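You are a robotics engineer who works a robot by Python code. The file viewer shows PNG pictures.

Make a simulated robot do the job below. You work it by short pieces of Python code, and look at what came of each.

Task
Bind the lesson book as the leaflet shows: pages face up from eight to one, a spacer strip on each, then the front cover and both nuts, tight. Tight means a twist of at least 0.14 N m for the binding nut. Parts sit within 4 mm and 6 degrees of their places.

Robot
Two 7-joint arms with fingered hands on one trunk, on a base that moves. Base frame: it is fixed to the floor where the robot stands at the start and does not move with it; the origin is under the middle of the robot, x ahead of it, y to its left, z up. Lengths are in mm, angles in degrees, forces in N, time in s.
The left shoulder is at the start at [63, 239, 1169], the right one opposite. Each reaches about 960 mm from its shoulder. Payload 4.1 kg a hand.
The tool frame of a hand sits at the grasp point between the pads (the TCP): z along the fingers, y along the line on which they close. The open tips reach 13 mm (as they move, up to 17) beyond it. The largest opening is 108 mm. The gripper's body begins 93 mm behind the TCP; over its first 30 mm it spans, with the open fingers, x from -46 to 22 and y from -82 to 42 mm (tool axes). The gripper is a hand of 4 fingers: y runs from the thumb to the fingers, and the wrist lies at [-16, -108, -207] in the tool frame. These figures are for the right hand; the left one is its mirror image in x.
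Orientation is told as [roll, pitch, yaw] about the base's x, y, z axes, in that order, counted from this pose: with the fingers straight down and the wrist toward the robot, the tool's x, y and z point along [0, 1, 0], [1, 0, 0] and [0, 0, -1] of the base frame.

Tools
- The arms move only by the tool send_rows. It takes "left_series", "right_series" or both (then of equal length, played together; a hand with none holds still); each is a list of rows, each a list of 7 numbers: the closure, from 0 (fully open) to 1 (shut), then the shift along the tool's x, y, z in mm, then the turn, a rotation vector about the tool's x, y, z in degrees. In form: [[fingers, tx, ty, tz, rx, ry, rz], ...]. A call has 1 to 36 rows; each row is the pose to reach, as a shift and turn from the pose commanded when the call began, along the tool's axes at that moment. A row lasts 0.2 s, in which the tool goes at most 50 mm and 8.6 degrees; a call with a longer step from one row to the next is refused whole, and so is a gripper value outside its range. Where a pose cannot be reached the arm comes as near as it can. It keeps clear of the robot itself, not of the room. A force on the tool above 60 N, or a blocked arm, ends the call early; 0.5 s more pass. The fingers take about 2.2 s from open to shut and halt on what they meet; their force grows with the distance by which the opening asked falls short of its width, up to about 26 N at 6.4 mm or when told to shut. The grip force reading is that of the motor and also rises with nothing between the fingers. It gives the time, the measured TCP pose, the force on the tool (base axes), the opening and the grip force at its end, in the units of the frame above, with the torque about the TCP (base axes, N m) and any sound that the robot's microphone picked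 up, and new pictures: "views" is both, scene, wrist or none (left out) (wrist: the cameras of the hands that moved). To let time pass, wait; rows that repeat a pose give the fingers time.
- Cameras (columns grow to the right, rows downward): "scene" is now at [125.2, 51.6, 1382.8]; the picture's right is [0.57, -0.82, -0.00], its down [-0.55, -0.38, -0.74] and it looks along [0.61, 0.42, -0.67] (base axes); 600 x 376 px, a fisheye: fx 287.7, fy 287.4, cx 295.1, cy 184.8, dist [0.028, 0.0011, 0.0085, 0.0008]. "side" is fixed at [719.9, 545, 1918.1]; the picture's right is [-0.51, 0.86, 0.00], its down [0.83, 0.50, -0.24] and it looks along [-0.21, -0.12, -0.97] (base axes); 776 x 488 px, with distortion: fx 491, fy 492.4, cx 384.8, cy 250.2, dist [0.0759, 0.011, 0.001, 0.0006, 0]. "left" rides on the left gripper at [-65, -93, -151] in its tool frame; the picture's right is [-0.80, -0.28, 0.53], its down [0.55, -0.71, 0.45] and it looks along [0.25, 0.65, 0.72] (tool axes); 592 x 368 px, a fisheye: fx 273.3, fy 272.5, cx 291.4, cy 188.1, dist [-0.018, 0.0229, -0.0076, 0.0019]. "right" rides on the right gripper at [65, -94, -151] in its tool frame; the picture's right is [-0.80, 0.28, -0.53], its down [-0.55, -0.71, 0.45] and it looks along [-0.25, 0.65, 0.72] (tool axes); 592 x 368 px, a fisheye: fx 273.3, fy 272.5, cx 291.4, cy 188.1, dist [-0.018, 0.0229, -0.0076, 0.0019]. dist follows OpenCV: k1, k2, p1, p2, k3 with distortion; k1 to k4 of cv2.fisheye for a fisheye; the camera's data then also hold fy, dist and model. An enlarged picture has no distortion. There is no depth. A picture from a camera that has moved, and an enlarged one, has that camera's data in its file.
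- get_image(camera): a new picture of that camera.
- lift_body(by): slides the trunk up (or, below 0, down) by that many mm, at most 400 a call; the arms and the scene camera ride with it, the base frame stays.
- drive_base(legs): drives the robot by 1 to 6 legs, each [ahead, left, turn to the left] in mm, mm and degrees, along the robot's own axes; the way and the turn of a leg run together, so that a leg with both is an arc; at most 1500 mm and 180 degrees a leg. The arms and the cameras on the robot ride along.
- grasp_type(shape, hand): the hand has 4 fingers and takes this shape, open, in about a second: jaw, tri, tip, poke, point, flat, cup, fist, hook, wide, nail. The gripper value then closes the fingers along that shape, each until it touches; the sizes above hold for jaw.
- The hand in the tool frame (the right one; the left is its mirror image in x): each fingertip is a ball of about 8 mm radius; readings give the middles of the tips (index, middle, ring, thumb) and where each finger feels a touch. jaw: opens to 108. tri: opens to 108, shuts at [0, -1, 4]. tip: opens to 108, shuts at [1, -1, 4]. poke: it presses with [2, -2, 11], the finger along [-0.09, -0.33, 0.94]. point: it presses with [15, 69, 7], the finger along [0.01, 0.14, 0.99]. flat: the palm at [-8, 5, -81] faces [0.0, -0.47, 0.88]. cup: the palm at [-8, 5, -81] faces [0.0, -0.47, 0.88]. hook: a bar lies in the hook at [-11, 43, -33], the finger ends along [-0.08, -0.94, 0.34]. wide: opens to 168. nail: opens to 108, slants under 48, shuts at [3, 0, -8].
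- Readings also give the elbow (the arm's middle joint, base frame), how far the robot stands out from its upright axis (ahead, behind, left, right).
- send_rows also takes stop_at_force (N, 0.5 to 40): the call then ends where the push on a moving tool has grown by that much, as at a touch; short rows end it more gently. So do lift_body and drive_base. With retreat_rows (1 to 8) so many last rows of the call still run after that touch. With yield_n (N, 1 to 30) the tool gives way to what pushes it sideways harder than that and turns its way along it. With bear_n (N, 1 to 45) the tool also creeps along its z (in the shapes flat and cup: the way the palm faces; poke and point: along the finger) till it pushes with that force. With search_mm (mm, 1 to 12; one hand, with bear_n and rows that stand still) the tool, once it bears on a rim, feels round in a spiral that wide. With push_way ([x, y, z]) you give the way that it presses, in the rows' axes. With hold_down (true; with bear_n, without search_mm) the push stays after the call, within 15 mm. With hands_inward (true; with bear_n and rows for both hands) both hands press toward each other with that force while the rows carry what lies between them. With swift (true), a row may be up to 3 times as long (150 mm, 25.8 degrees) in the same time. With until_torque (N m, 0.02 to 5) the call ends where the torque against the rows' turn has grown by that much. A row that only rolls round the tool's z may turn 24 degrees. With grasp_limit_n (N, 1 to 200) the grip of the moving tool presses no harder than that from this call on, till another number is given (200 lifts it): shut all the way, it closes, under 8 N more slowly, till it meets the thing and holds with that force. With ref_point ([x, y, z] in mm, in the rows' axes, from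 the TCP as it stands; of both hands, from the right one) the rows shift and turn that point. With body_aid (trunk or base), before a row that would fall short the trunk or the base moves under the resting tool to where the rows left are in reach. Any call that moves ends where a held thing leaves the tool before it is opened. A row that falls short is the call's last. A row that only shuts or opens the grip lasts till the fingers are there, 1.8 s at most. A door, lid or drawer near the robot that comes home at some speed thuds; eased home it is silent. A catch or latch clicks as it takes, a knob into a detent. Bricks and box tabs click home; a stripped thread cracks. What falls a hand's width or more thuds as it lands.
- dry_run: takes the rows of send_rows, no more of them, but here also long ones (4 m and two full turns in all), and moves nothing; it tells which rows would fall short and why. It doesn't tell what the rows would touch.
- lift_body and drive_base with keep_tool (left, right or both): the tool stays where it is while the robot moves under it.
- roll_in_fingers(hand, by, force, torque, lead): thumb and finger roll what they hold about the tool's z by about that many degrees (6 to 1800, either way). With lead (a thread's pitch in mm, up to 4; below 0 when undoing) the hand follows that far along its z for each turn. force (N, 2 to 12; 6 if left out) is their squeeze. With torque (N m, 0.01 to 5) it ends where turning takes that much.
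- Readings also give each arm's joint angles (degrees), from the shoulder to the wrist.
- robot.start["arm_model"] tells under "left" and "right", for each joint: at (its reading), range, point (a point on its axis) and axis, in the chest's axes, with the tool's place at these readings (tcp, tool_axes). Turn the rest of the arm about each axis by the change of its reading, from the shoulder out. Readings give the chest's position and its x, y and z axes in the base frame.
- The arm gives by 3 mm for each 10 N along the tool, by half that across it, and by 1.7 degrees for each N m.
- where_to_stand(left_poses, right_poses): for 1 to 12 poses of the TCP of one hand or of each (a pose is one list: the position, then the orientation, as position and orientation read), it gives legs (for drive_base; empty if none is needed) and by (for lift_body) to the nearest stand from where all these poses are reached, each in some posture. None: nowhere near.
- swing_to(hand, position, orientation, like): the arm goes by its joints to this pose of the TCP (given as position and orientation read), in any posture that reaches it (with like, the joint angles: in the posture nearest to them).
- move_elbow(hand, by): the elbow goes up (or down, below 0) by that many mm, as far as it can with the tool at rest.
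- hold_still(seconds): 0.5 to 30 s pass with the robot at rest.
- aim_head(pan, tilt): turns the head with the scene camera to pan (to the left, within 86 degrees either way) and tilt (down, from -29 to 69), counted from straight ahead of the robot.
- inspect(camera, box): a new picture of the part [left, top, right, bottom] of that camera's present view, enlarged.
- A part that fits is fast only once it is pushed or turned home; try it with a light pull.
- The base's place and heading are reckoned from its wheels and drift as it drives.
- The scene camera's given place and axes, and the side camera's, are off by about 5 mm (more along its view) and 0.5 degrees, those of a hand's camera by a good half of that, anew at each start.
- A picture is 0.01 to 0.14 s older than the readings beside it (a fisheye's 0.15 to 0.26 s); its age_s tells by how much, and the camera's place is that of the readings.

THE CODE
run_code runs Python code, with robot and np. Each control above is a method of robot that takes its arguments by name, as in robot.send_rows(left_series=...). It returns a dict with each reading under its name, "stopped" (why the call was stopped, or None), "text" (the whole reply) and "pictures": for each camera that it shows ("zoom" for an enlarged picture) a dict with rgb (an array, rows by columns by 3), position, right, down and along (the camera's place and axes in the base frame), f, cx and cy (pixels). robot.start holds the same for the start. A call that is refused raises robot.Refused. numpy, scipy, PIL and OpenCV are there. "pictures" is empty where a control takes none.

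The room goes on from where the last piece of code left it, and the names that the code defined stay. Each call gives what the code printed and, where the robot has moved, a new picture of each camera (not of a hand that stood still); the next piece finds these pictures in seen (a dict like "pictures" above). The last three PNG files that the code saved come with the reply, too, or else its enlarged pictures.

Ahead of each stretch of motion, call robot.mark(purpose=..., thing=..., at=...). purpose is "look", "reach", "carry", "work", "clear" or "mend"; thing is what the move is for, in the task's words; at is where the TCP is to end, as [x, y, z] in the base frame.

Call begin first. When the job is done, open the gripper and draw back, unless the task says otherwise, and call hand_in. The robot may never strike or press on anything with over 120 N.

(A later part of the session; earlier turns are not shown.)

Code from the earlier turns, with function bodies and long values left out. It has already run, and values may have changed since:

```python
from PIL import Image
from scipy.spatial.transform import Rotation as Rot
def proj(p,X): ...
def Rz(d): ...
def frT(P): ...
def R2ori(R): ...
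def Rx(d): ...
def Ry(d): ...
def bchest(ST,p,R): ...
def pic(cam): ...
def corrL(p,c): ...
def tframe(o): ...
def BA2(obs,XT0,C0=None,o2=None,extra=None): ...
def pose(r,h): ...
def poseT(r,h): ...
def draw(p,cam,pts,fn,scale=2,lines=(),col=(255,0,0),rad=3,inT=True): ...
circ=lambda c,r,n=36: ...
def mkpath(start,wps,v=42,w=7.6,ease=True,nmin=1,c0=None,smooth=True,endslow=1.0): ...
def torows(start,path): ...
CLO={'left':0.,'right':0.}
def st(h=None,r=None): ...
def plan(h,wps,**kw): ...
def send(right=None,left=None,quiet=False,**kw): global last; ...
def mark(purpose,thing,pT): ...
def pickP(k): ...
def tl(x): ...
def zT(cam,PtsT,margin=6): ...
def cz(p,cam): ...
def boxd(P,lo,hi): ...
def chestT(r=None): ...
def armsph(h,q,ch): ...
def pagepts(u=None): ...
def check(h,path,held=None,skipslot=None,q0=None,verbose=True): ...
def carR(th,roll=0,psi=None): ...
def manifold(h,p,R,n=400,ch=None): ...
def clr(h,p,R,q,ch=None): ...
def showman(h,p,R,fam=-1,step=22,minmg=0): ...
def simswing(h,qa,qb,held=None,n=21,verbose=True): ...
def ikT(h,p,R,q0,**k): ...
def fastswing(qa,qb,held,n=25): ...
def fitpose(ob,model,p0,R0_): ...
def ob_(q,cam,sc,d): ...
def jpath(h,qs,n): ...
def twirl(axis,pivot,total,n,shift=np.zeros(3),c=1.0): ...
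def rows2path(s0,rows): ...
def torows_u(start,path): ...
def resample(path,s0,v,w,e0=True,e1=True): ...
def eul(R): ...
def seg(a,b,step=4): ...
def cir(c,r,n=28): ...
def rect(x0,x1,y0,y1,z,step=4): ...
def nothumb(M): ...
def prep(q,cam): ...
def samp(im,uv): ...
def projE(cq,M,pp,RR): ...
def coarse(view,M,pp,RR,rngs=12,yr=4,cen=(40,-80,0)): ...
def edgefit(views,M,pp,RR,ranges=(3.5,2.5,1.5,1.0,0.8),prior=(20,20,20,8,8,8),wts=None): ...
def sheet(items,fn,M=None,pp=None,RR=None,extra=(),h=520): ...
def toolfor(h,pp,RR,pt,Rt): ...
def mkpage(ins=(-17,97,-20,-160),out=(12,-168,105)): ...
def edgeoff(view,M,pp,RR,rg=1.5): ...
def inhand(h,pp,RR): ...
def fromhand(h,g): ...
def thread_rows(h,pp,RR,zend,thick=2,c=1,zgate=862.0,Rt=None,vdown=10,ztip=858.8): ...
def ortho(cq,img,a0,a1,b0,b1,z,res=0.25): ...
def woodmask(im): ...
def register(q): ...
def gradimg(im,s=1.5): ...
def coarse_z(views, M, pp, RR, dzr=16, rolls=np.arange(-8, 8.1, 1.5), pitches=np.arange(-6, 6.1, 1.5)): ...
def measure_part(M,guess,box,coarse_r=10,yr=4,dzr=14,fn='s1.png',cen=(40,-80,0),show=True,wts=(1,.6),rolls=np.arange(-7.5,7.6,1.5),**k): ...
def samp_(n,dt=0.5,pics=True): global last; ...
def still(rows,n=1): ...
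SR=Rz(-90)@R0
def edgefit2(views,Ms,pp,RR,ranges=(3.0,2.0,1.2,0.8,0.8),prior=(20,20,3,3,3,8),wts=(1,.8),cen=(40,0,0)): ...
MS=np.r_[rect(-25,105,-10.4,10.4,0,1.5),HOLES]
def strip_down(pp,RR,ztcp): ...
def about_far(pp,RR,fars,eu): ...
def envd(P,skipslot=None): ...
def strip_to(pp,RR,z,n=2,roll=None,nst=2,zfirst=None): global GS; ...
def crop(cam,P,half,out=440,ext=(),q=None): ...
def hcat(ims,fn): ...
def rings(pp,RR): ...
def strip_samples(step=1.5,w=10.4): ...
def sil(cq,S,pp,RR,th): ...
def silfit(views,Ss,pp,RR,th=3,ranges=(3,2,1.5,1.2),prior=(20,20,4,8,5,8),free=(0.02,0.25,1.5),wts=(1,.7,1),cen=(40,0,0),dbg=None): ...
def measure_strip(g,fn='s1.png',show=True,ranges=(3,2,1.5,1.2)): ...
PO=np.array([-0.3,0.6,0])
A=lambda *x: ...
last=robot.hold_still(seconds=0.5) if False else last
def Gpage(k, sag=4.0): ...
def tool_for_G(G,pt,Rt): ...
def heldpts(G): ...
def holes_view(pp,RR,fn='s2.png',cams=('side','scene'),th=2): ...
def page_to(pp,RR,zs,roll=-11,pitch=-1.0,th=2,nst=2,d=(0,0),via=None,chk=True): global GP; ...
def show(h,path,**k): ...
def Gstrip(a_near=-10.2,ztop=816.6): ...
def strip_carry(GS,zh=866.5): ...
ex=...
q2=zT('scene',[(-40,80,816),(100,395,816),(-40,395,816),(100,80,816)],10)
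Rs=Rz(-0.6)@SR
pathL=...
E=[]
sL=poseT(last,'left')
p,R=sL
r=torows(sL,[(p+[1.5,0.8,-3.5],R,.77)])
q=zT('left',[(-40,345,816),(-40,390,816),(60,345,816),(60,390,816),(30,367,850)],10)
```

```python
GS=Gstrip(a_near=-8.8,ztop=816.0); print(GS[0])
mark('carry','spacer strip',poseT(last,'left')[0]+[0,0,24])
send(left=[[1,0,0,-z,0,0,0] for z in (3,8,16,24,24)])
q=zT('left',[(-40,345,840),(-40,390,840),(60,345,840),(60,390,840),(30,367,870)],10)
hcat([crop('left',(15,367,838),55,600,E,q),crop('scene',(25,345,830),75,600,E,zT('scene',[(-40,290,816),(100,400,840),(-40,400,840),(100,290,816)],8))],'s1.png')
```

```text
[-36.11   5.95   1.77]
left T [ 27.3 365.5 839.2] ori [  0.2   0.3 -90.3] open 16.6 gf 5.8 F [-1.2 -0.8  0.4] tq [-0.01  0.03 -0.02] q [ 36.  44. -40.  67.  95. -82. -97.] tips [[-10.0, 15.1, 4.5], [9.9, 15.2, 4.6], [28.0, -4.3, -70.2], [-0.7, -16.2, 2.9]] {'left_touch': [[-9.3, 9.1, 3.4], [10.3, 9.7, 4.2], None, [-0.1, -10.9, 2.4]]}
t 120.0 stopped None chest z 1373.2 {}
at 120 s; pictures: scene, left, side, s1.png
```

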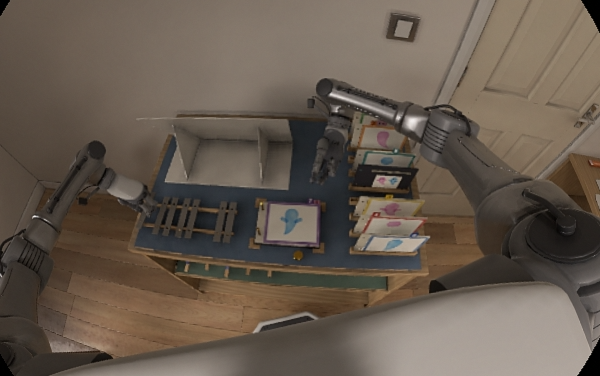

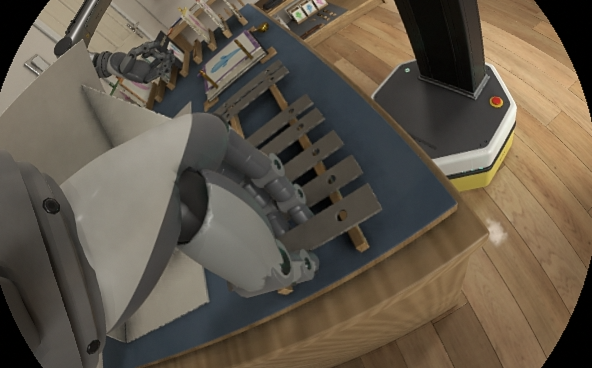

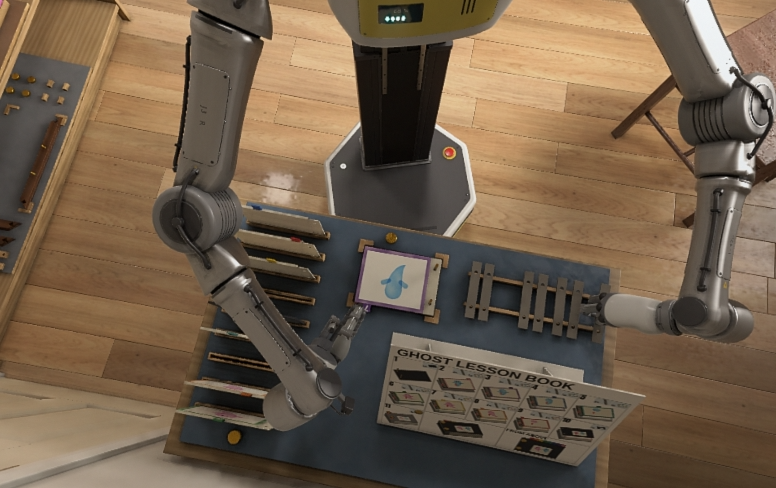

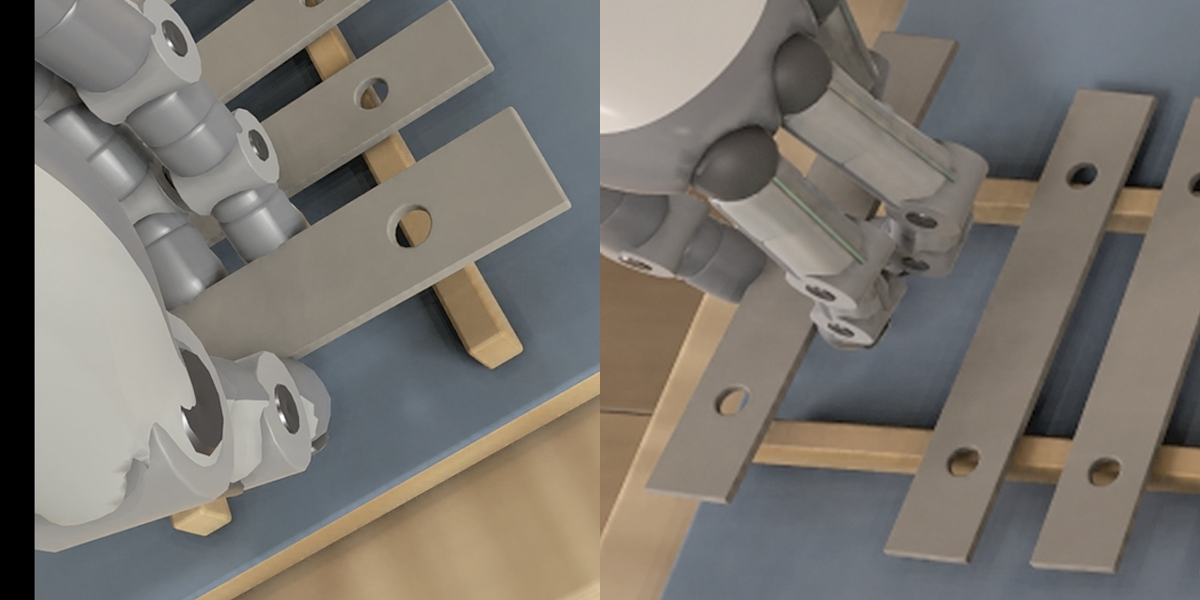

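```python
GS=(A(-36.1,-0.7,1.8),SR.T@np.eye(3))
sL=poseT(last,'left'); p,R=sL; ph,Rh=tool_for_G(GS,(PO[0],PO[1],867),np.eye(3))
pathL=mkpath(sL,[(A(29,310,864),R,1),(ph+[0,45,14],Rh,1),(ph,Rh,1)],c0=1,v=34,endslow=.6)
sR=poseT(last,'right'); k='6'; P=pickP(k)
wps=[(A(132,-175,962),carR(85,7),.78),(A(105,-250,1000),carR(75,4),.76),(A(55,-385,1000),carR(42,0),.76),(P+[8,-8,62],carR(8),.76),(P+[0,0,48],carR(0),.76)]
ret=mkpath(sR,wps,c0=.8,v=42,w=7.5)
print(len(pathL),len(ret)); show('right',ret)
print(robot.dry_run(right_series=torows(sR,ret))['text'][:60])
mark('carry','spacer strip',pathL[-1][0])
send(left=still(torows(sL,pathL),2),right=torows(sR,ret))
pp,RR=measure_strip(fromhand('left',GS))
```

```text
13 16
0 [ 139 -154 934] [ 50 38 -60 65 108 -98 72] hand 31 ('pg5', 15) held 99 
1 [ 133 -173 960] [ 50 44 -61 74 111 -96 74] hand 23 ('pgC', 11) held 99 
2 [ 122 -203 983] [ 49 52 -61 85 112 -92 75] hand 27 ('pgC', 11) held 99 
3 [ 110 -237 998] [ 47 60 -61 95 111 -87 75] hand 42 ('pgC', 10) held 99 
4 [ 97 -274 1000] [ 44 68 -60 104 108 -81 73] hand 51 ('pgC', 10) held 99 
5 [ 87 -309 1000] [ 40 75 -60 112 104 -74 72] hand 39 ('tab3', 1) held 99 
6 [ 77 -339 1000] [ 36 82 -59 118 99 -67 71] hand 34 ('tab3', 1) held 99 
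7 [ 68 -364 1000] [ 31 88 -58 125 92 -58 70] hand 39 ('tab3', 0) held 99 
8 [ 57 -383 1000] [ 26 94 -58 130 84 -49 73] hand 43 ('tab3', 0) held 99 
9 [ 42 -396 999] [ 19 99 -59 136 70 -40 80] hand 52 ('tab3', 0) held 99 
10 [ 25 -407 996] [ 10 104 -60 139 47 -31 93] hand 47 ('pg1', 1) held 99 
11 [  6 -416 992] [ -2 106 -59 139 14 -25 116] hand 43 ('tab6', 2) held 99 
12 [ -10 -422 986] [-13 107 -56 136 -17 -25 139] hand 32 ('tab6', 2) held 99 
13 [ -22 -425 979] [-20 105 -54 135 -36 -31 151] hand 24 ('tab6', 0) held 99 
14 [ -28 -421 971] [-23 100 -53 134 -43 -37 152] hand 15 ('tab6', 0) held 99 
15 [ -30 -417 965] [-25 97 -52 134 -46 -40 150] hand 9 ('tab6', 0) held 99 

every row is in reach
right fingertips at the last pose, as 
left T [ 34.6   0.8 868.9] ori [  0.1   0.1 -90.2] open 0.0 gf 6.2 F [-0.3  0.1 -0.2] tq [-0.06  0.03  0.02] q [ 34.  26. -55. 101.  69. -70. -48.] tips [[-9.7, 7.3, 4.8], [8.8, 6.1, 3.9], [27.1, -7.5, -60.0], [-1.1, -7.4, 3.7]] {'left_touch': [[-9.6, 2.3, 1.9], None, None, [-1.0, -2.5, 6.0]]}
right T [ -30.2 -418.2  966.3] ori [19.   0.2  0.4] open 25.6 gf 0.1 F [-0.4 -0.1 -0.1] tq [ 0.01  0.02 -0.01] q [-44.  87. -28. 134. -35. -34. 132.] tips [[9.5, 20.4, 4.3], [-10.2, 20.8, 4.5], [-26.7, -7.2, -60.5], [-1.4, -21.9, 3.5]] {}
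t 124.5 stopped None chest z 1373.5 {}
strip [  1.15   2.38 865.8 ] [-0.31 -1.36 -2.11] far hole [ 81.07  -0.57 867.7 ] [(11, 0.13), (1, 0.03), (10, 0.67)] offs [[-0.0, -0.0, -0.0], [0.2, -0.1, 0.0]]
at 124 s; pictures: scene, right, left, side, s1.png
```

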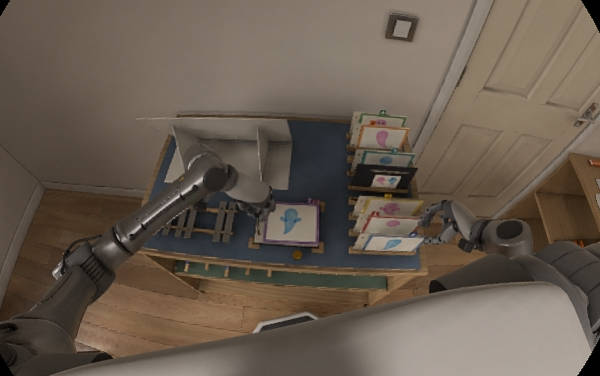

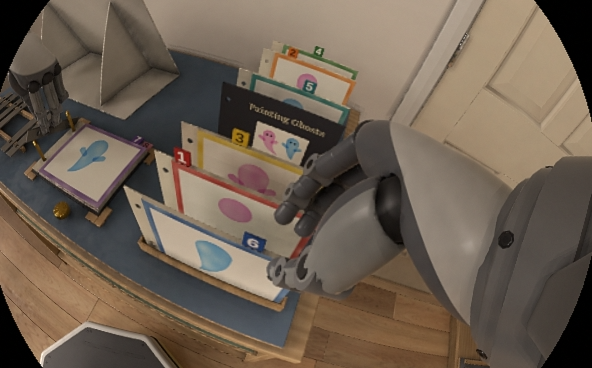

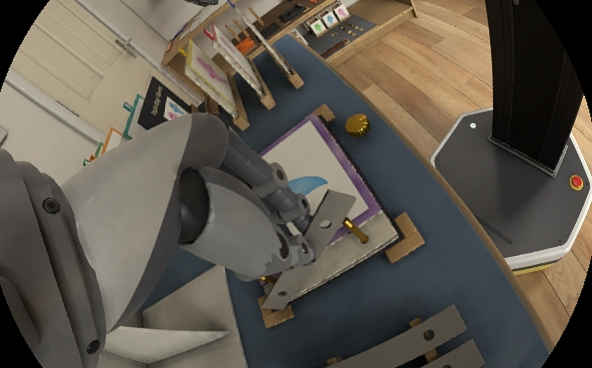

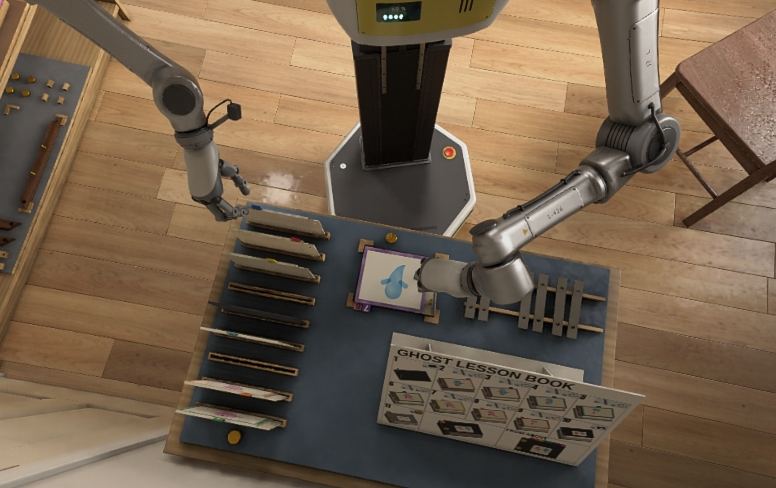

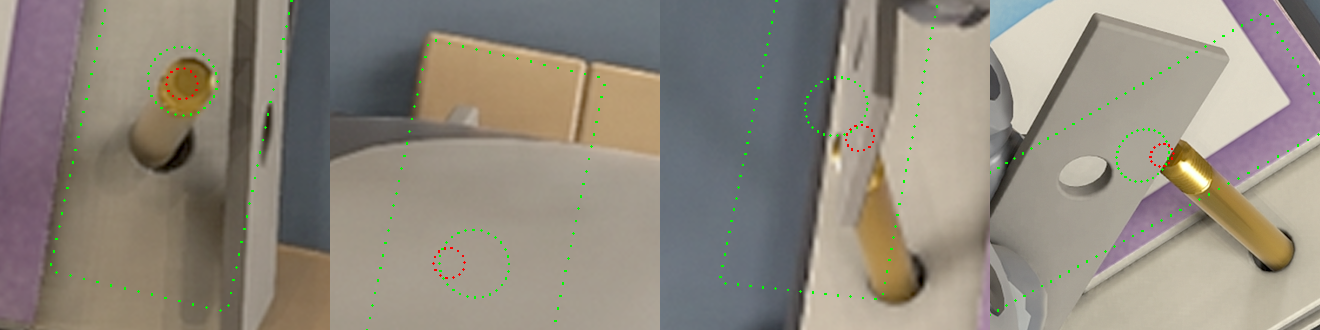

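```python
box=[(-40,-20,810),(110,30,810),(-40,30,900),(110,-20,900),(110,30,900),(-40,-20,900),(-40,30,810)]
Q={c:zT(c,box,6) for c in ('side','scene','left','right')}
ims=[]
for c in ('side','scene','left','right'):
    im=Image.fromarray((255*(Q[c]['rgb']/255.)**.75).astype(np.uint8)); print(c,im.size); im.save(f'z_{c}.png'); ims.append(im)
hcat([i.resize((int(i.width*520/i.height),520)) for i in ims[:2]],'s1.png'); hcat([i.resize((int(i.width*520/i.height),520)) for i in ims[2:]],'s2.png')
```

```text
side (776, 487)
scene (600, 600)
left (592, 592)
right (592, 592)
at 124 s; pictures: z_right.png, s1.png, s2.png
```

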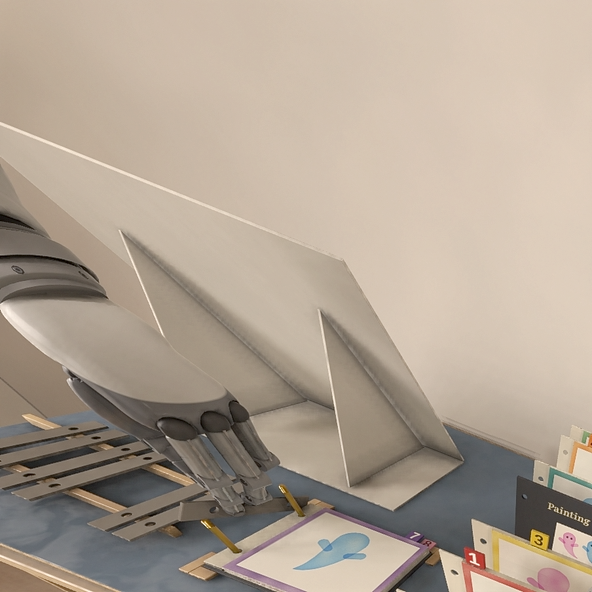

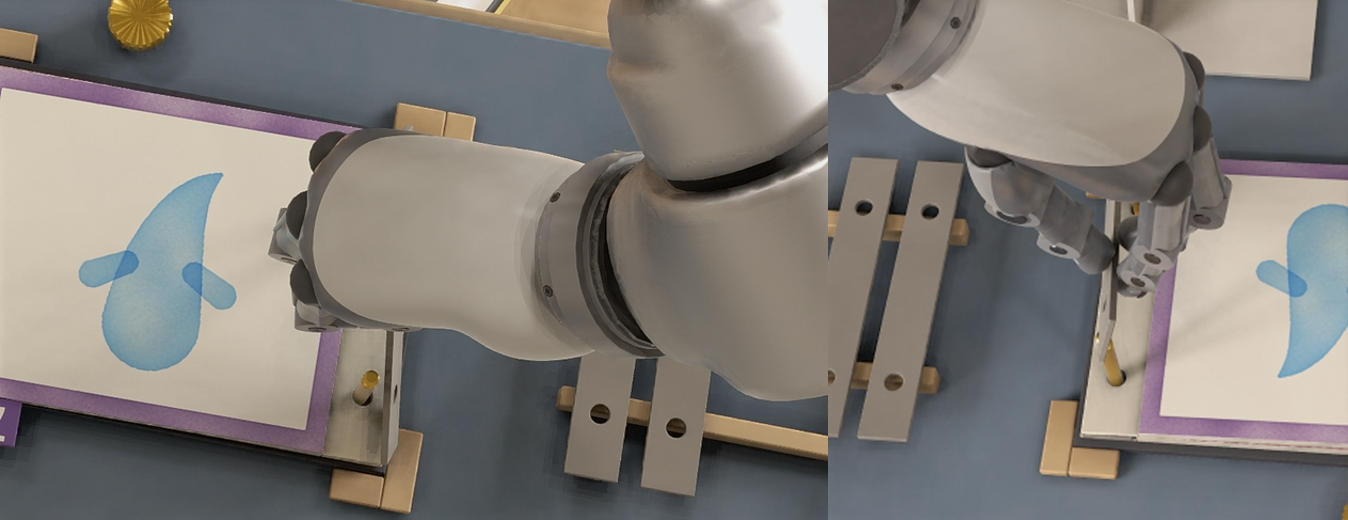

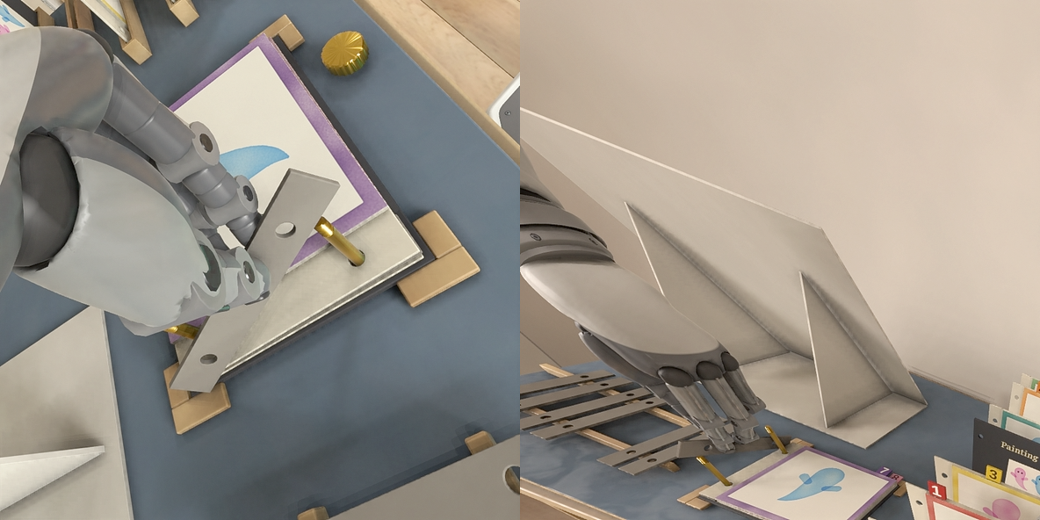

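```python
kl=592/520; ks=487/520; cl=cz(Q['left'],'left'); cs=cz(Q['side'],'side')
mod={'n':(0,0,0),'f':(80,0,0),'nm':(-25,-10.4,0),'np':(-25,10.4,0),'fm':(105,-10.4,0),'fp':(105,10.4,0)}
ob=[(cl,n,u*kl,v*kl) for n,u,v in [('n',286,229),('f',208,359),('nm',291,170),('np',337,183),('fm',171,388),('fp',212,393)]]+[(cs,'f',396*ks,391*ks)]
pp,RR,res=fitpose(ob,mod,A(0,2,875),Ry(20)@Rx(-70)); print(pp.round(1),eul(RR).round(1),res.round(1))
for n in mod: print(n,(pp+RR@A(*mod[n])).round(1))
p,R=poseT(last,'left'); print('pinch in strip frame',(RR.T@(p+R@A(-5,0,4)-pp)).round(1))
```

```text
[  9.9   0.3 867.2] [-71.4  29.1  10.7] [[-0.4 -0.1]
 [ 0.8 -0.3]
 [-0.5 -0.2]
 [ 0.9  0.1]
 [-0.1  0.2]
 [-0.4 -0.3]
 [ 0.3  0.5]]
n [  9.9   0.3 867.2]
f [ 78.6  13.4 828.4]
nm [ -6.2  -6.1 888. ]
np [-16.9  -1.4 870.7]
fm [105.4  15.1 824.8]
fp [ 94.8  19.8 807.6]
pinch in strip frame [18.1 -8.1 -0.7]
at 124 s; pictures: none, as the robot has not moved
```

```python
E=[(MS[:,:3]@RR.T+pp,(0,255,0))]
qr=zT('right',[(-30,0,890),(110,10,810),(110,10,870),(-30,0,830)],4)
qs=zT('scene',[(-30,-15,890),(110,25,810),(110,-15,870),(-30,25,830)],4)
hcat([crop('right',(40,5,850),75,700,E,qr),crop('scene',(40,5,850),75,700,E,qs)],'s1.png')
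```

```text
at 124 s; pictures: s1.png
```

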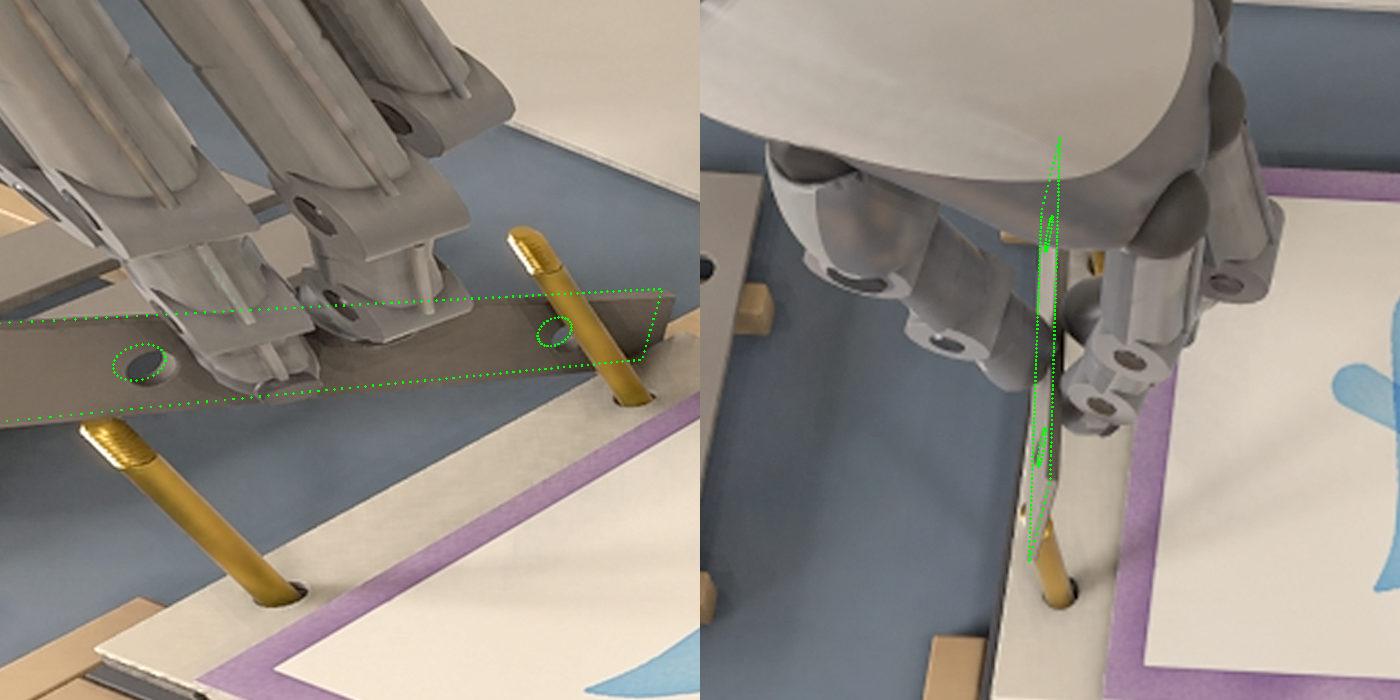

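```python
GS=inhand('left',pp,RR); sL=poseT(last,'left'); p,R=sL
Rt=Rx(-66)
p1,R1=tool_for_G(GS,(0,2,881),Rt)
pe,Re=tool_for_G(GS,(0,-98,828.3),Rt)
print(p1.round(1),R2ori(R1).round(1),pe.round(1))
Rm=R@Rot.from_rotvec(.3*Rot.from_matrix(R.T@R1).as_rotvec()).as_matrix()
path=mkpath(sL,[(p+.3*(p1-p)+[0,0,8],Rm,1),(p1,R1,1)],c0=1,v=15,w=6)+mkpath((p1,R1),[((p1+pe)/2+[0,-5,22],Re,1),(pe+[0,0,14],Re,1),(pe,Re,1)],c0=1,v=25,endslow=.5)
show('left',path)
for pt,Rr,c in path:
    W=(np.array([(-25,10.4,0),(0,10.4,0),(80,10.4,0),(105,10.4,0)])@GS[1].T+GS[0])@Rr.T+pt; print(W.round().tolist())
print(robot.dry_run(left_series=torows(sL,path))['text'][:60])
```

```text
[ 20.5  -3.4 893.9] [ 27.8  10.7 -99.7] [  20.5 -103.4  841.2]
0 [ 33  0 875] [ 34 28 -57 103 68 -68 -48] hand 12 ('posts', 0) held 99 
1 [ 31 -0 883] [ 34 29 -58 107 64 -67 -48] hand 15 ('posts', 0) held 99 
2 [ 29 -1 887] [ 33 30 -60 111 59 -65 -48] hand 16 ('posts', 0) held 99 
3 [ 26 -2 891] [ 32 31 -62 114 53 -63 -49] hand 17 ('posts', 0) held 99 
4 [ 23 -3 893] [ 31 32 -63 117 47 -62 -50] hand 17 ('posts', 0) held 99 
5 [ 22 -3 894] [ 29 33 -65 118 43 -60 -51] hand 17 ('posts', 0) held 99 
6 [ 20 -3 894] [ 29 33 -65 119 40 -60 -52] hand 17 ('posts', 0) held 99 
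7 [ 20 -14 894] [ 29 32 -66 118 39 -60 -51] hand 20 ('posts', 0) held 99 
8 [ 20 -32 893] [ 29 30 -67 118 37 -61 -50] hand 31 ('posts', 0) held 99 
9 [ 20 -53 890] [ 29 27 -68 117 35 -62 -48] hand 43 ('posts', 12) held 99 
10 [ 20 -73 885] [ 29 24 -69 115 33 -62 -47] hand 50 ('stack2', 0) held 99 
11 [ 20 -92 874] [ 29 22 -71 112 31 -61 -46] hand 39 ('stack2', 0) held 99 
12 [ 20 -103 857] [ 28 20 -72 109 30 -59 -47] hand 22 ('stack2', 0) held 99 
13 [ 20 -103 845] [ 28 20 -72 107 30 -58 -47] hand 11 ('stack2', 0) held 99 
14 [ 20 -103 841] [ 28 20 -73 107 30 -57 -47] hand 7 ('stack2', 0) held 99 

[[-18.0, -1.0, 874.0], [4.0, 3.0, 863.0], [74.0, 15.0, 827.0], [97.0, 19.0, 816.0]]
[[-20.0, 0.0, 878.0], [3.0, 4.0, 869.0], [76.0, 14.0, 839.0], [99.0, 17.0, 830.0]]
[[-22.0, 2.0, 878.0], [2.0, 4.0, 871.0], [78.0, 13.0, 848.0], [102.0, 15.0, 841.0]]
[[-24.0, 3.0, 877.0], [1.0, 5.0, 872.0], [79.0, 11.0, 857.0], [104.0, 13.0, 852.0]]
[[-24.0, 4.0, 875.0], [0.0, 6.0, 872.0], [80.0, 9.0, 864.0], [105.0, 10.0, 862.0]]
[[-25.0, 6.0, 873.0], [0.0, 6.0, 872.0], [80.0, 7.0, 869.0], [105.0, 8.0, 868.0]]
[[-25.0, 6.0, 871.0], [-0.0, 6.0, 871.0], [80.0, 6.0, 871.0], [105.0, 6.0, 871.0]]
[[-25.0, -4.0, 871.0], [0.0, -4.0, 871.0], [80.0, -4.0, 871.0], [105.0, -4.0, 871.0]]
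[[-25.0, -22.0, 870.0], [0.0, -22.0, 870.0], [80.0, -22.0, 870.0], [105.0, -22.0, 870.0]]
[[-25.0, -43.0, 868.0], [0.0, -43.0, 868.0], [80.0, -43.0, 868.0], [105.0, -43.0, 868.0]]
[[-25.0, -64.0, 862.0], [0.0, -64.0, 862.0], [80.0, -64.0, 862.0], [105.0, -64.0, 862.0]]
[[-25.0, -82.0, 851.0], [0.0, -82.0, 851.0], [80.0, -82.0, 851.0], [105.0, -82.0, 851.0]]
[[-25.0, -94.0, 834.0], [0.0, -94.0, 834.0], [80.0, -94.0, 834.0], [105.0, -94.0, 834.0]]
[[-25.0, -94.0, 823.0], [0.0, -94.0, 823.0], [80.0, -94.0, 823.0], [105.0, -94.0, 823.0]]
[[-25.0, -94.0, 819.0], [0.0, -94.0, 819.0], [80.0, -94.0, 819.0], [105.0, -94.0, 819.0]]
every row is in reach
left fingertips at the last pose, as n
at 124 s; pictures: scene, side
```

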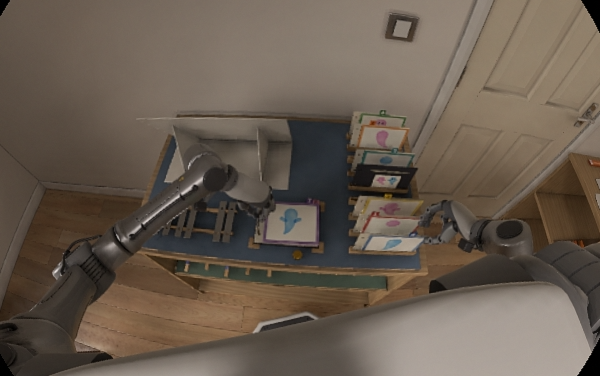

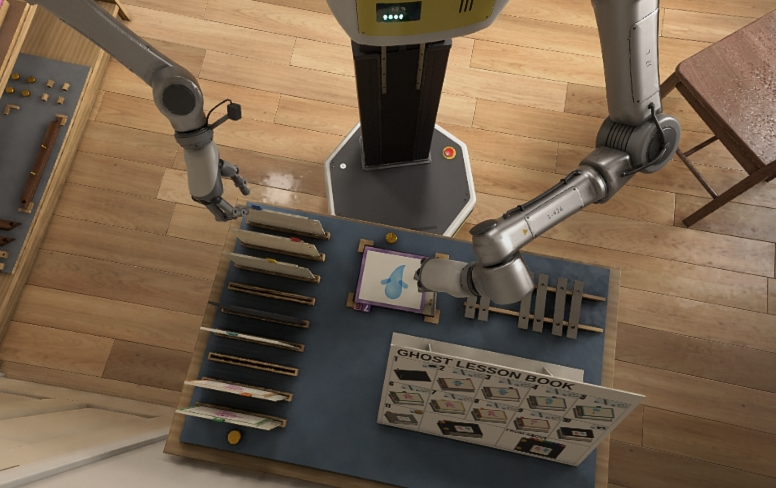

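```python
mark('mend','spacer strip',p1)
send(left=still(torows(sL,path[:7]),1))
pp,RR=fromhand('left',GS); E=[(MS[:,:3]@RR.T+pp,(0,255,0))]
qr=zT('right',[(-30,0,900),(110,10,830),(110,10,890),(-30,0,850)],4)
hcat([crop('right',(40,5,870),85,650,E,qr),crop('left',(30,5,875),85,650,E,zT('left',[(-30,0,900),(110,10,830),(110,10,890),(-30,0,850)],4))],'s1.png')
```

```text
left T [ 19.4  -4.6 895. ] ori [ 27.4  10.6 -99.9] open 0.0 gf 5.4 F [-0.7  0.6  0. ] tq [-0.01  0.    0.02] q [ 27.  32. -63. 119.  40. -62. -54.] tips [[-8.5, 6.9, 3.7], [10.2, 3.6, 2.1], [27.0, -3.9, -71.2], [-1.3, -6.4, 3.8]] {'left_touch': [[-7.3, 1.9, 2.2], None, None, [-4.0, 0.1, 4.4]]}
t 126.6 stopped None chest z 1372.8 {}
at 127 s; pictures: scene, left, side, s1.png
```

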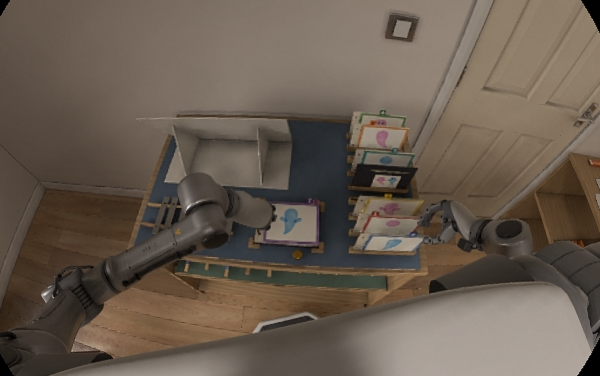

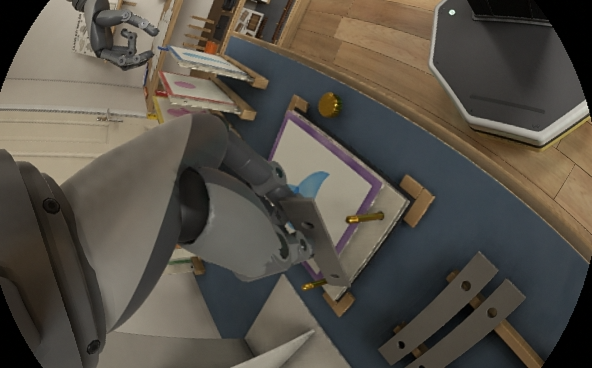

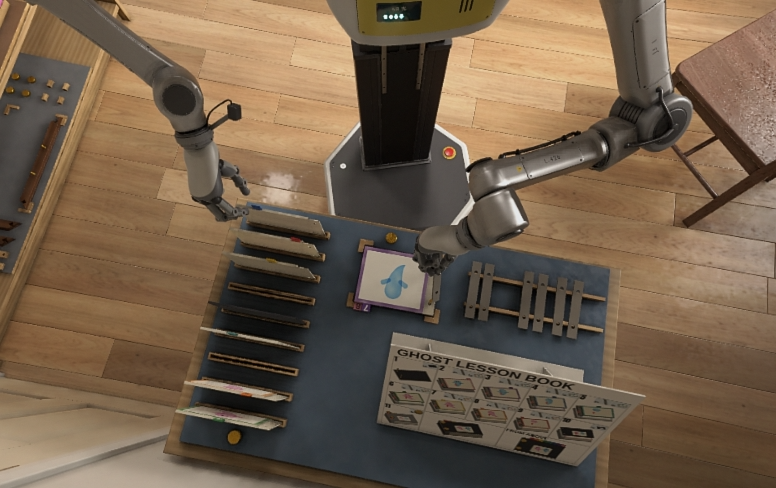

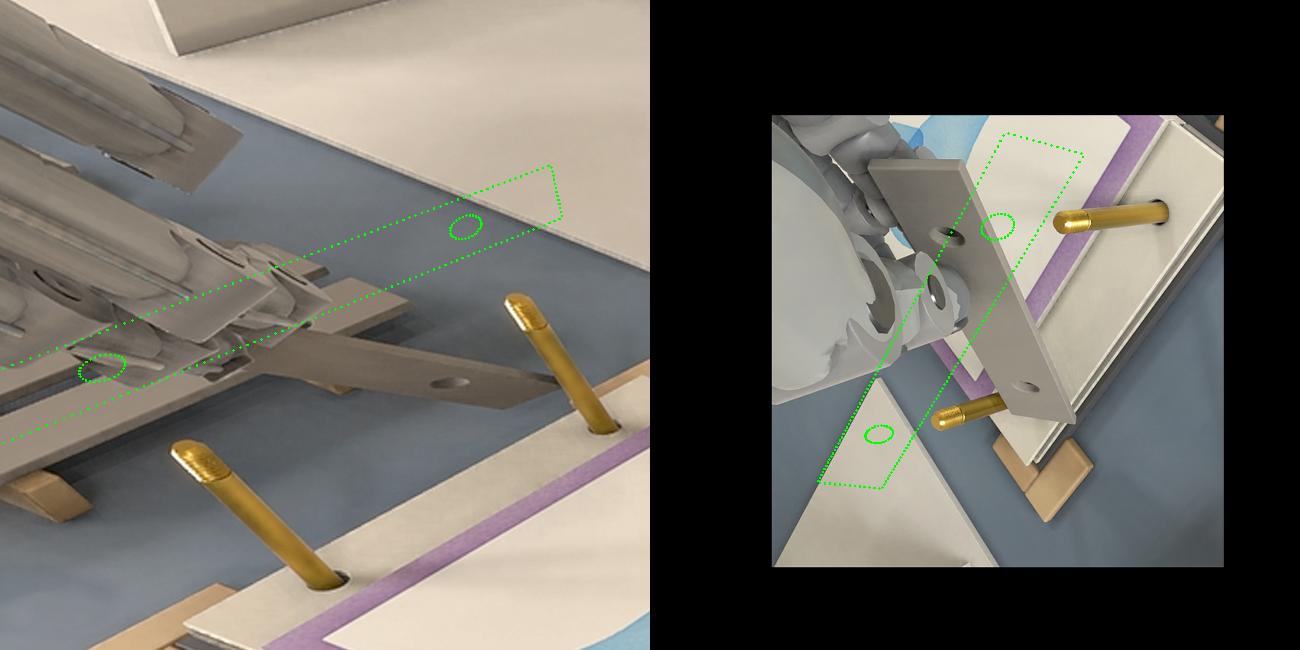

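```python
def uncrop(cam,P,half,out,q,u,v):
    cq=cz(q,cam); uv=proj(cq,frT(np.array(P,float)))[0]; sc=cq['f']/((frT(np.array(P,float))-cq['position'])@cq['along']); k=out/(2*half*sc)
    return cq,(u-out/2)/k+uv[0],(v-out/2)/k+uv[1]
ql=zT('left',[(-30,0,900),(110,10,830),(110,10,890),(-30,0,850)],4)
ob=[]
for n,u,v in [('n',948,235),('f',1025,386),('nm',871,168),('np',962,170),('fm',1013,413),('fp',1074,422)]:
    c,uu,vv=uncrop('left',(30,5,875),85,650,ql,u-650,v); ob.append((c,n,uu,vv))
for n,u,v in [('f',450,382),('fp',502,407),('fm',562,379)]:
    c,uu,vv=uncrop('right',(40,5,870),85,650,qr,u,v); ob.append((c,n,uu,vv))
pp,RR,res=fitpose(ob,mod,A(10,2,895),Ry(55)@Rx(-70)); print(pp.round(1),eul(RR).round(1),res.round(1))
for n in mod: print(n,(pp+RR@A(*mod[n])).round(1))
p,R=poseT(last,'left'); print('pinch in strip frame',(RR.T@(p+R@A(-5,0,3.5)-pp)).round(1),(p+R@A(-5,0,3.5)).round(1))
```

```text
[  0.4   0.4 896.8] [-37.8  43.8  10.1] [[ 0.4  0.1]
 [ 0.7 -0.6]
 [-0.3  0.1]
 [-0.1 -0.6]
 [ 0.1 -0.1]
 [ 0.9 -0.4]
 [-0.8 -1.4]
 [ 0.3 -0.6]
 [ 1.3 -0. ]]
n [  0.4   0.4 896.8]
f [ 57.3  10.5 841.4]
nm [-11.5 -10.1 918.7]
np [-23.1   4.5 909.5]
fm [ 80.8   6.4 828.7]
fp [ 69.2  21.  819.5]
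pinch in strip frame [16.  -8.4  0.6] [ 16.8  -3.1 889.7]
at 127 s; pictures: 562_zoom.png
```

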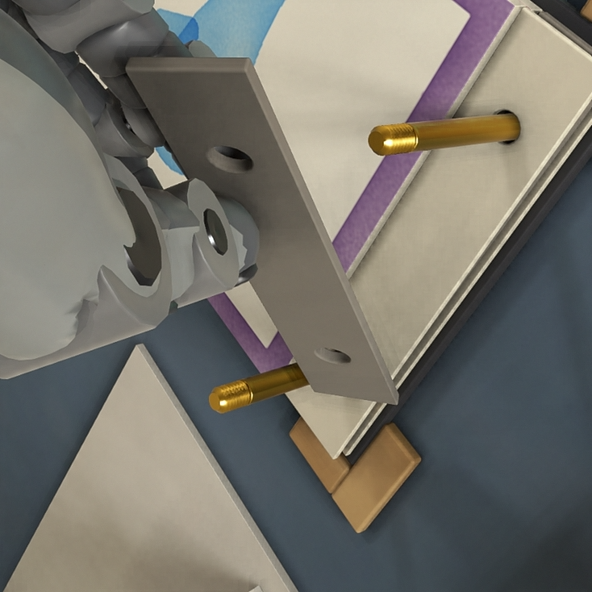

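```python
sL=poseT(last,'left'); p,R=sL
w1=p+[-12,0,6]; w2=p+[-10,-40,8]; w3=p+[18,-100,4]
arc=[]; L=np.hypot(52.4,70.2); c0=w3+[52.4,0,-74.2-3.3+70.2-70.2]
for h in (70,58,44,30,20,17):
    arc.append((A(w3[0]+52.4-np.sqrt(L*L-h*h)+.25*(np.sqrt(L*L-h*h)-52.4),w3[1]-(70-h)*.1,816.2+h+5.3),R,1))
path=mkpath(sL,[(w1,R,1),(w2,R,1),(w3,R,1)],c0=1,v=22)+arc
show('left',path)
mark('mend','spacer strip',path[-1][0])
send(left=still(torows(sL,path),1))
box=[(-40,-150,816),(110,-50,816),(-40,-50,850),(110,-150,850)]
hcat([crop(c,(35,-100,820),90,450,[],zT(c,box,4)) for c in ('side','right','left')],'s1.png')
```

```text
0 [ 9 -5 900] [ 27 33 -63 121 40 -62 -53] hand 22 ('posts', 0) held 99 
1 [ 8 -21 903] [ 27 31 -64 121 38 -64 -51] hand 30 ('posts', 0) held 99 
2 [ 9 -43 903] [ 28 28 -66 120 36 -65 -49] hand 43 ('posts', 2) held 99 
3 [ 14 -64 903] [ 28 25 -67 119 35 -65 -48] hand 58 ('posts', 12) held 99 
4 [ 23 -84 901] [ 30 22 -68 116 34 -65 -47] hand 67 ('stack2', 0) held 99 
5 [ 32 -98 900] [ 31 20 -69 114 34 -65 -46] hand 66 ('stack2', 0) held 99 
6 [ 37 -105 899] [ 32 19 -69 112 34 -65 -45] hand 65 ('stack2', 0) held 99 
7 [ 37 -105 892] [ 32 20 -70 111 34 -63 -46] hand 57 ('stack2', 0) held 99 
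8 [ 27 -106 880] [ 30 20 -71 111 32 -62 -46] hand 45 ('stack2', 0) held 99 
9 [ 20 -107 866] [ 29 20 -72 110 31 -61 -46] hand 31 ('stack2', 0) held 99 
10 [ 15 -109 852] [ 28 20 -73 109 30 -59 -46] hand 17 ('stack2', 0) held 99 
11 [ 13 -110 842] [ 27 19 -73 108 29 -58 -46] hand 7 ('stack2', 0) held 99 
12 [ 12 -110 838] [ 27 19 -74 107 29 -58 -47] hand 4 ('stack2', 0) held 99 

left T [  14.1 -108.8  837.7] ori [ 27.7  10.8 -99.8] open 0.0 gf 4.6 F [-0.6  0.5  0.4] tq [-0.02  0.02  0.01] q [ 25.  18. -71. 107.  28. -60. -50.] tips [[-10.5, 5.4, 3.6], [10.1, 4.7, 3.3], [27.3, -5.1, -68.8], [-1.7, -5.2, 3.2]] {'left_touch': [[-8.4, 2.5, 1.4], [7.1, 1.5, 7.6], None, [-1.9, -1.3, 5.1]]}
t 129.9 stopped None chest z 1373.3 {}
at 130 s; pictures: scene, left, side, s1.png
```

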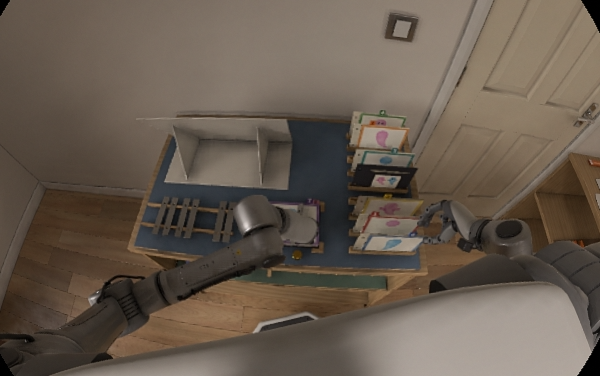

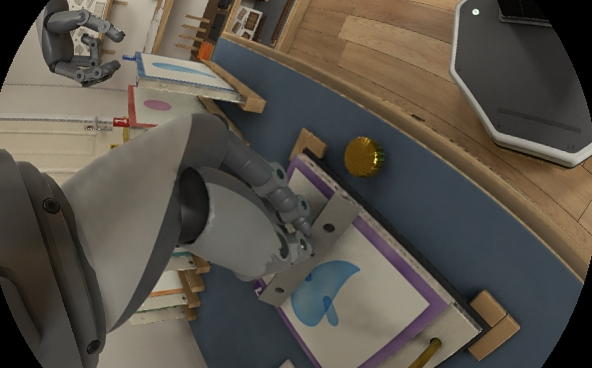

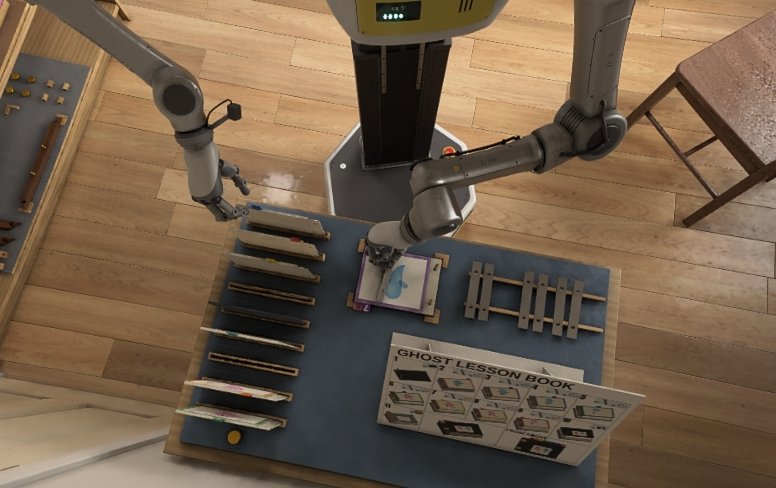

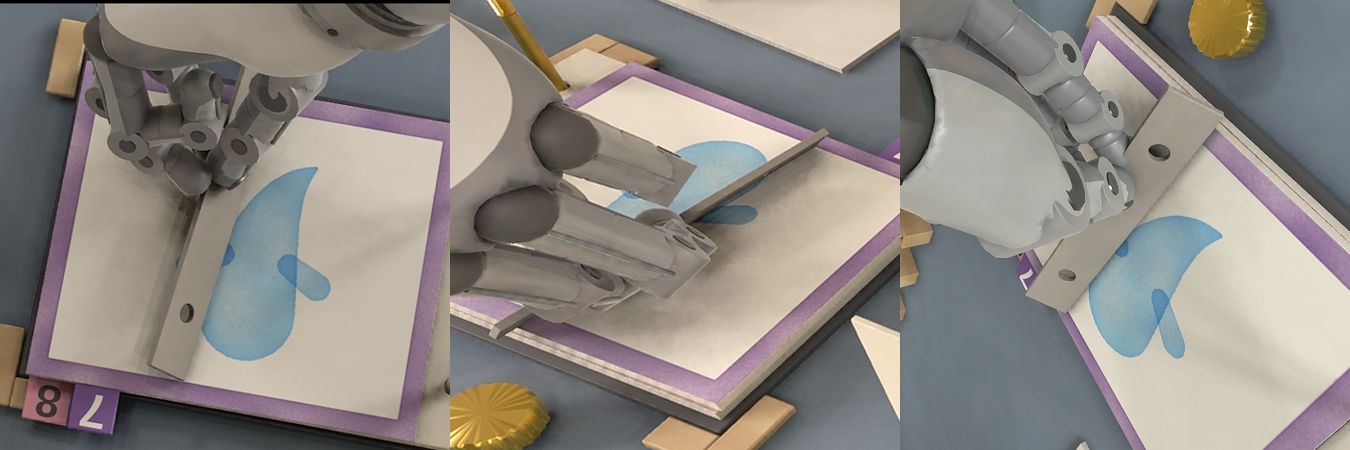

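```python
sL=poseT(last,'left'); p,R=sL
path=[(p,R,.85),(p+[0,-2,0],R,.74),(p+[0,-2,2],R,.64)]+mkpath((p+[0,-2,2],R),[(A(38,-106,862),SR,.3)],c0=.64,v=20,w=7)
show('left',path)
mark('mend','spacer strip',path[-1][0])
send(left=torows(sL,path))
last=robot.grasp_type(shape='nail',hand='left'); CLO['left']=0; st('left')
hcat([crop(c,(35,-100,820),90,450,[],zT(c,box,4)) for c in ('side','right','left')],'s1.png')
```

```text
0 [ 14 -109 838] [ 25 18 -71 107 29 -59 -50] hand 3 ('stack2', 0) held 99 
1 [ 14 -111 838] [ 25 18 -71 106 28 -59 -50] hand 3 ('stack2', 0) held 99 
2 [ 14 -111 840] [ 25 18 -71 107 28 -59 -49] hand 5 ('stack2', 0) held 99 
3 [ 16 -110 842] [ 26 18 -70 106 32 -60 -48] hand 8 ('stack2', 0) held 99 
4 [ 20 -110 845] [ 28 17 -69 105 37 -62 -46] hand 12 ('stack2', 0) held 99 
5 [ 24 -109 849] [ 30 17 -67 104 43 -63 -44] hand 17 ('stack2', 0) held 99 
6 [ 29 -108 853] [ 32 17 -65 102 49 -64 -43] hand 23 ('stack2', 0) held 99 
7 [ 33 -107 857] [ 34 16 -64 100 55 -65 -41] hand 28 ('stack2', 0) held 99 
8 [ 36 -106 860] [ 36 16 -63 98 60 -66 -40] hand 32 ('stack2', 0) held 99 
9 [ 38 -106 862] [ 37 16 -63 96 62 -66 -39] hand 34 ('stack2', 0) held 99 

left T [  36.5 -106.1  861.7] ori [ -0.1  -0.1 -90.3] open 70.7 gf 0.1 F [0.  0.1 0.6] tq [ 0.01 -0.01  0.03] q [ 33.  13. -58.  97.  59. -71. -42.] tips [[-8.8, 44.1, 3.4], [9.6, 43.4, 4.5], [26.7, -7.2, -59.6], [4.3, -44.1, 2.8]] {}
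t 133.4 stopped None chest z 1373.1 {}
left T [  36.8 -105.7  862. ] ori [  0.    0.  -90.3] open 100.2 gf 0.1 F [ 0.3 -1.  -0.1] tq [-0.01 -0.05 -0.03] q [ 33.  13. -58.  97.  59. -71. -42.] tips [[-1.1, 61.4, 2.8], [9.5, -3.8, -46.7], [26.7, -7.2, -59.6], [6.6, -61.3, 1.7]] {}
t 134.3 stopped None chest z 1373.1 {}
at 134 s; pictures: scene, left, side, s1.png
```

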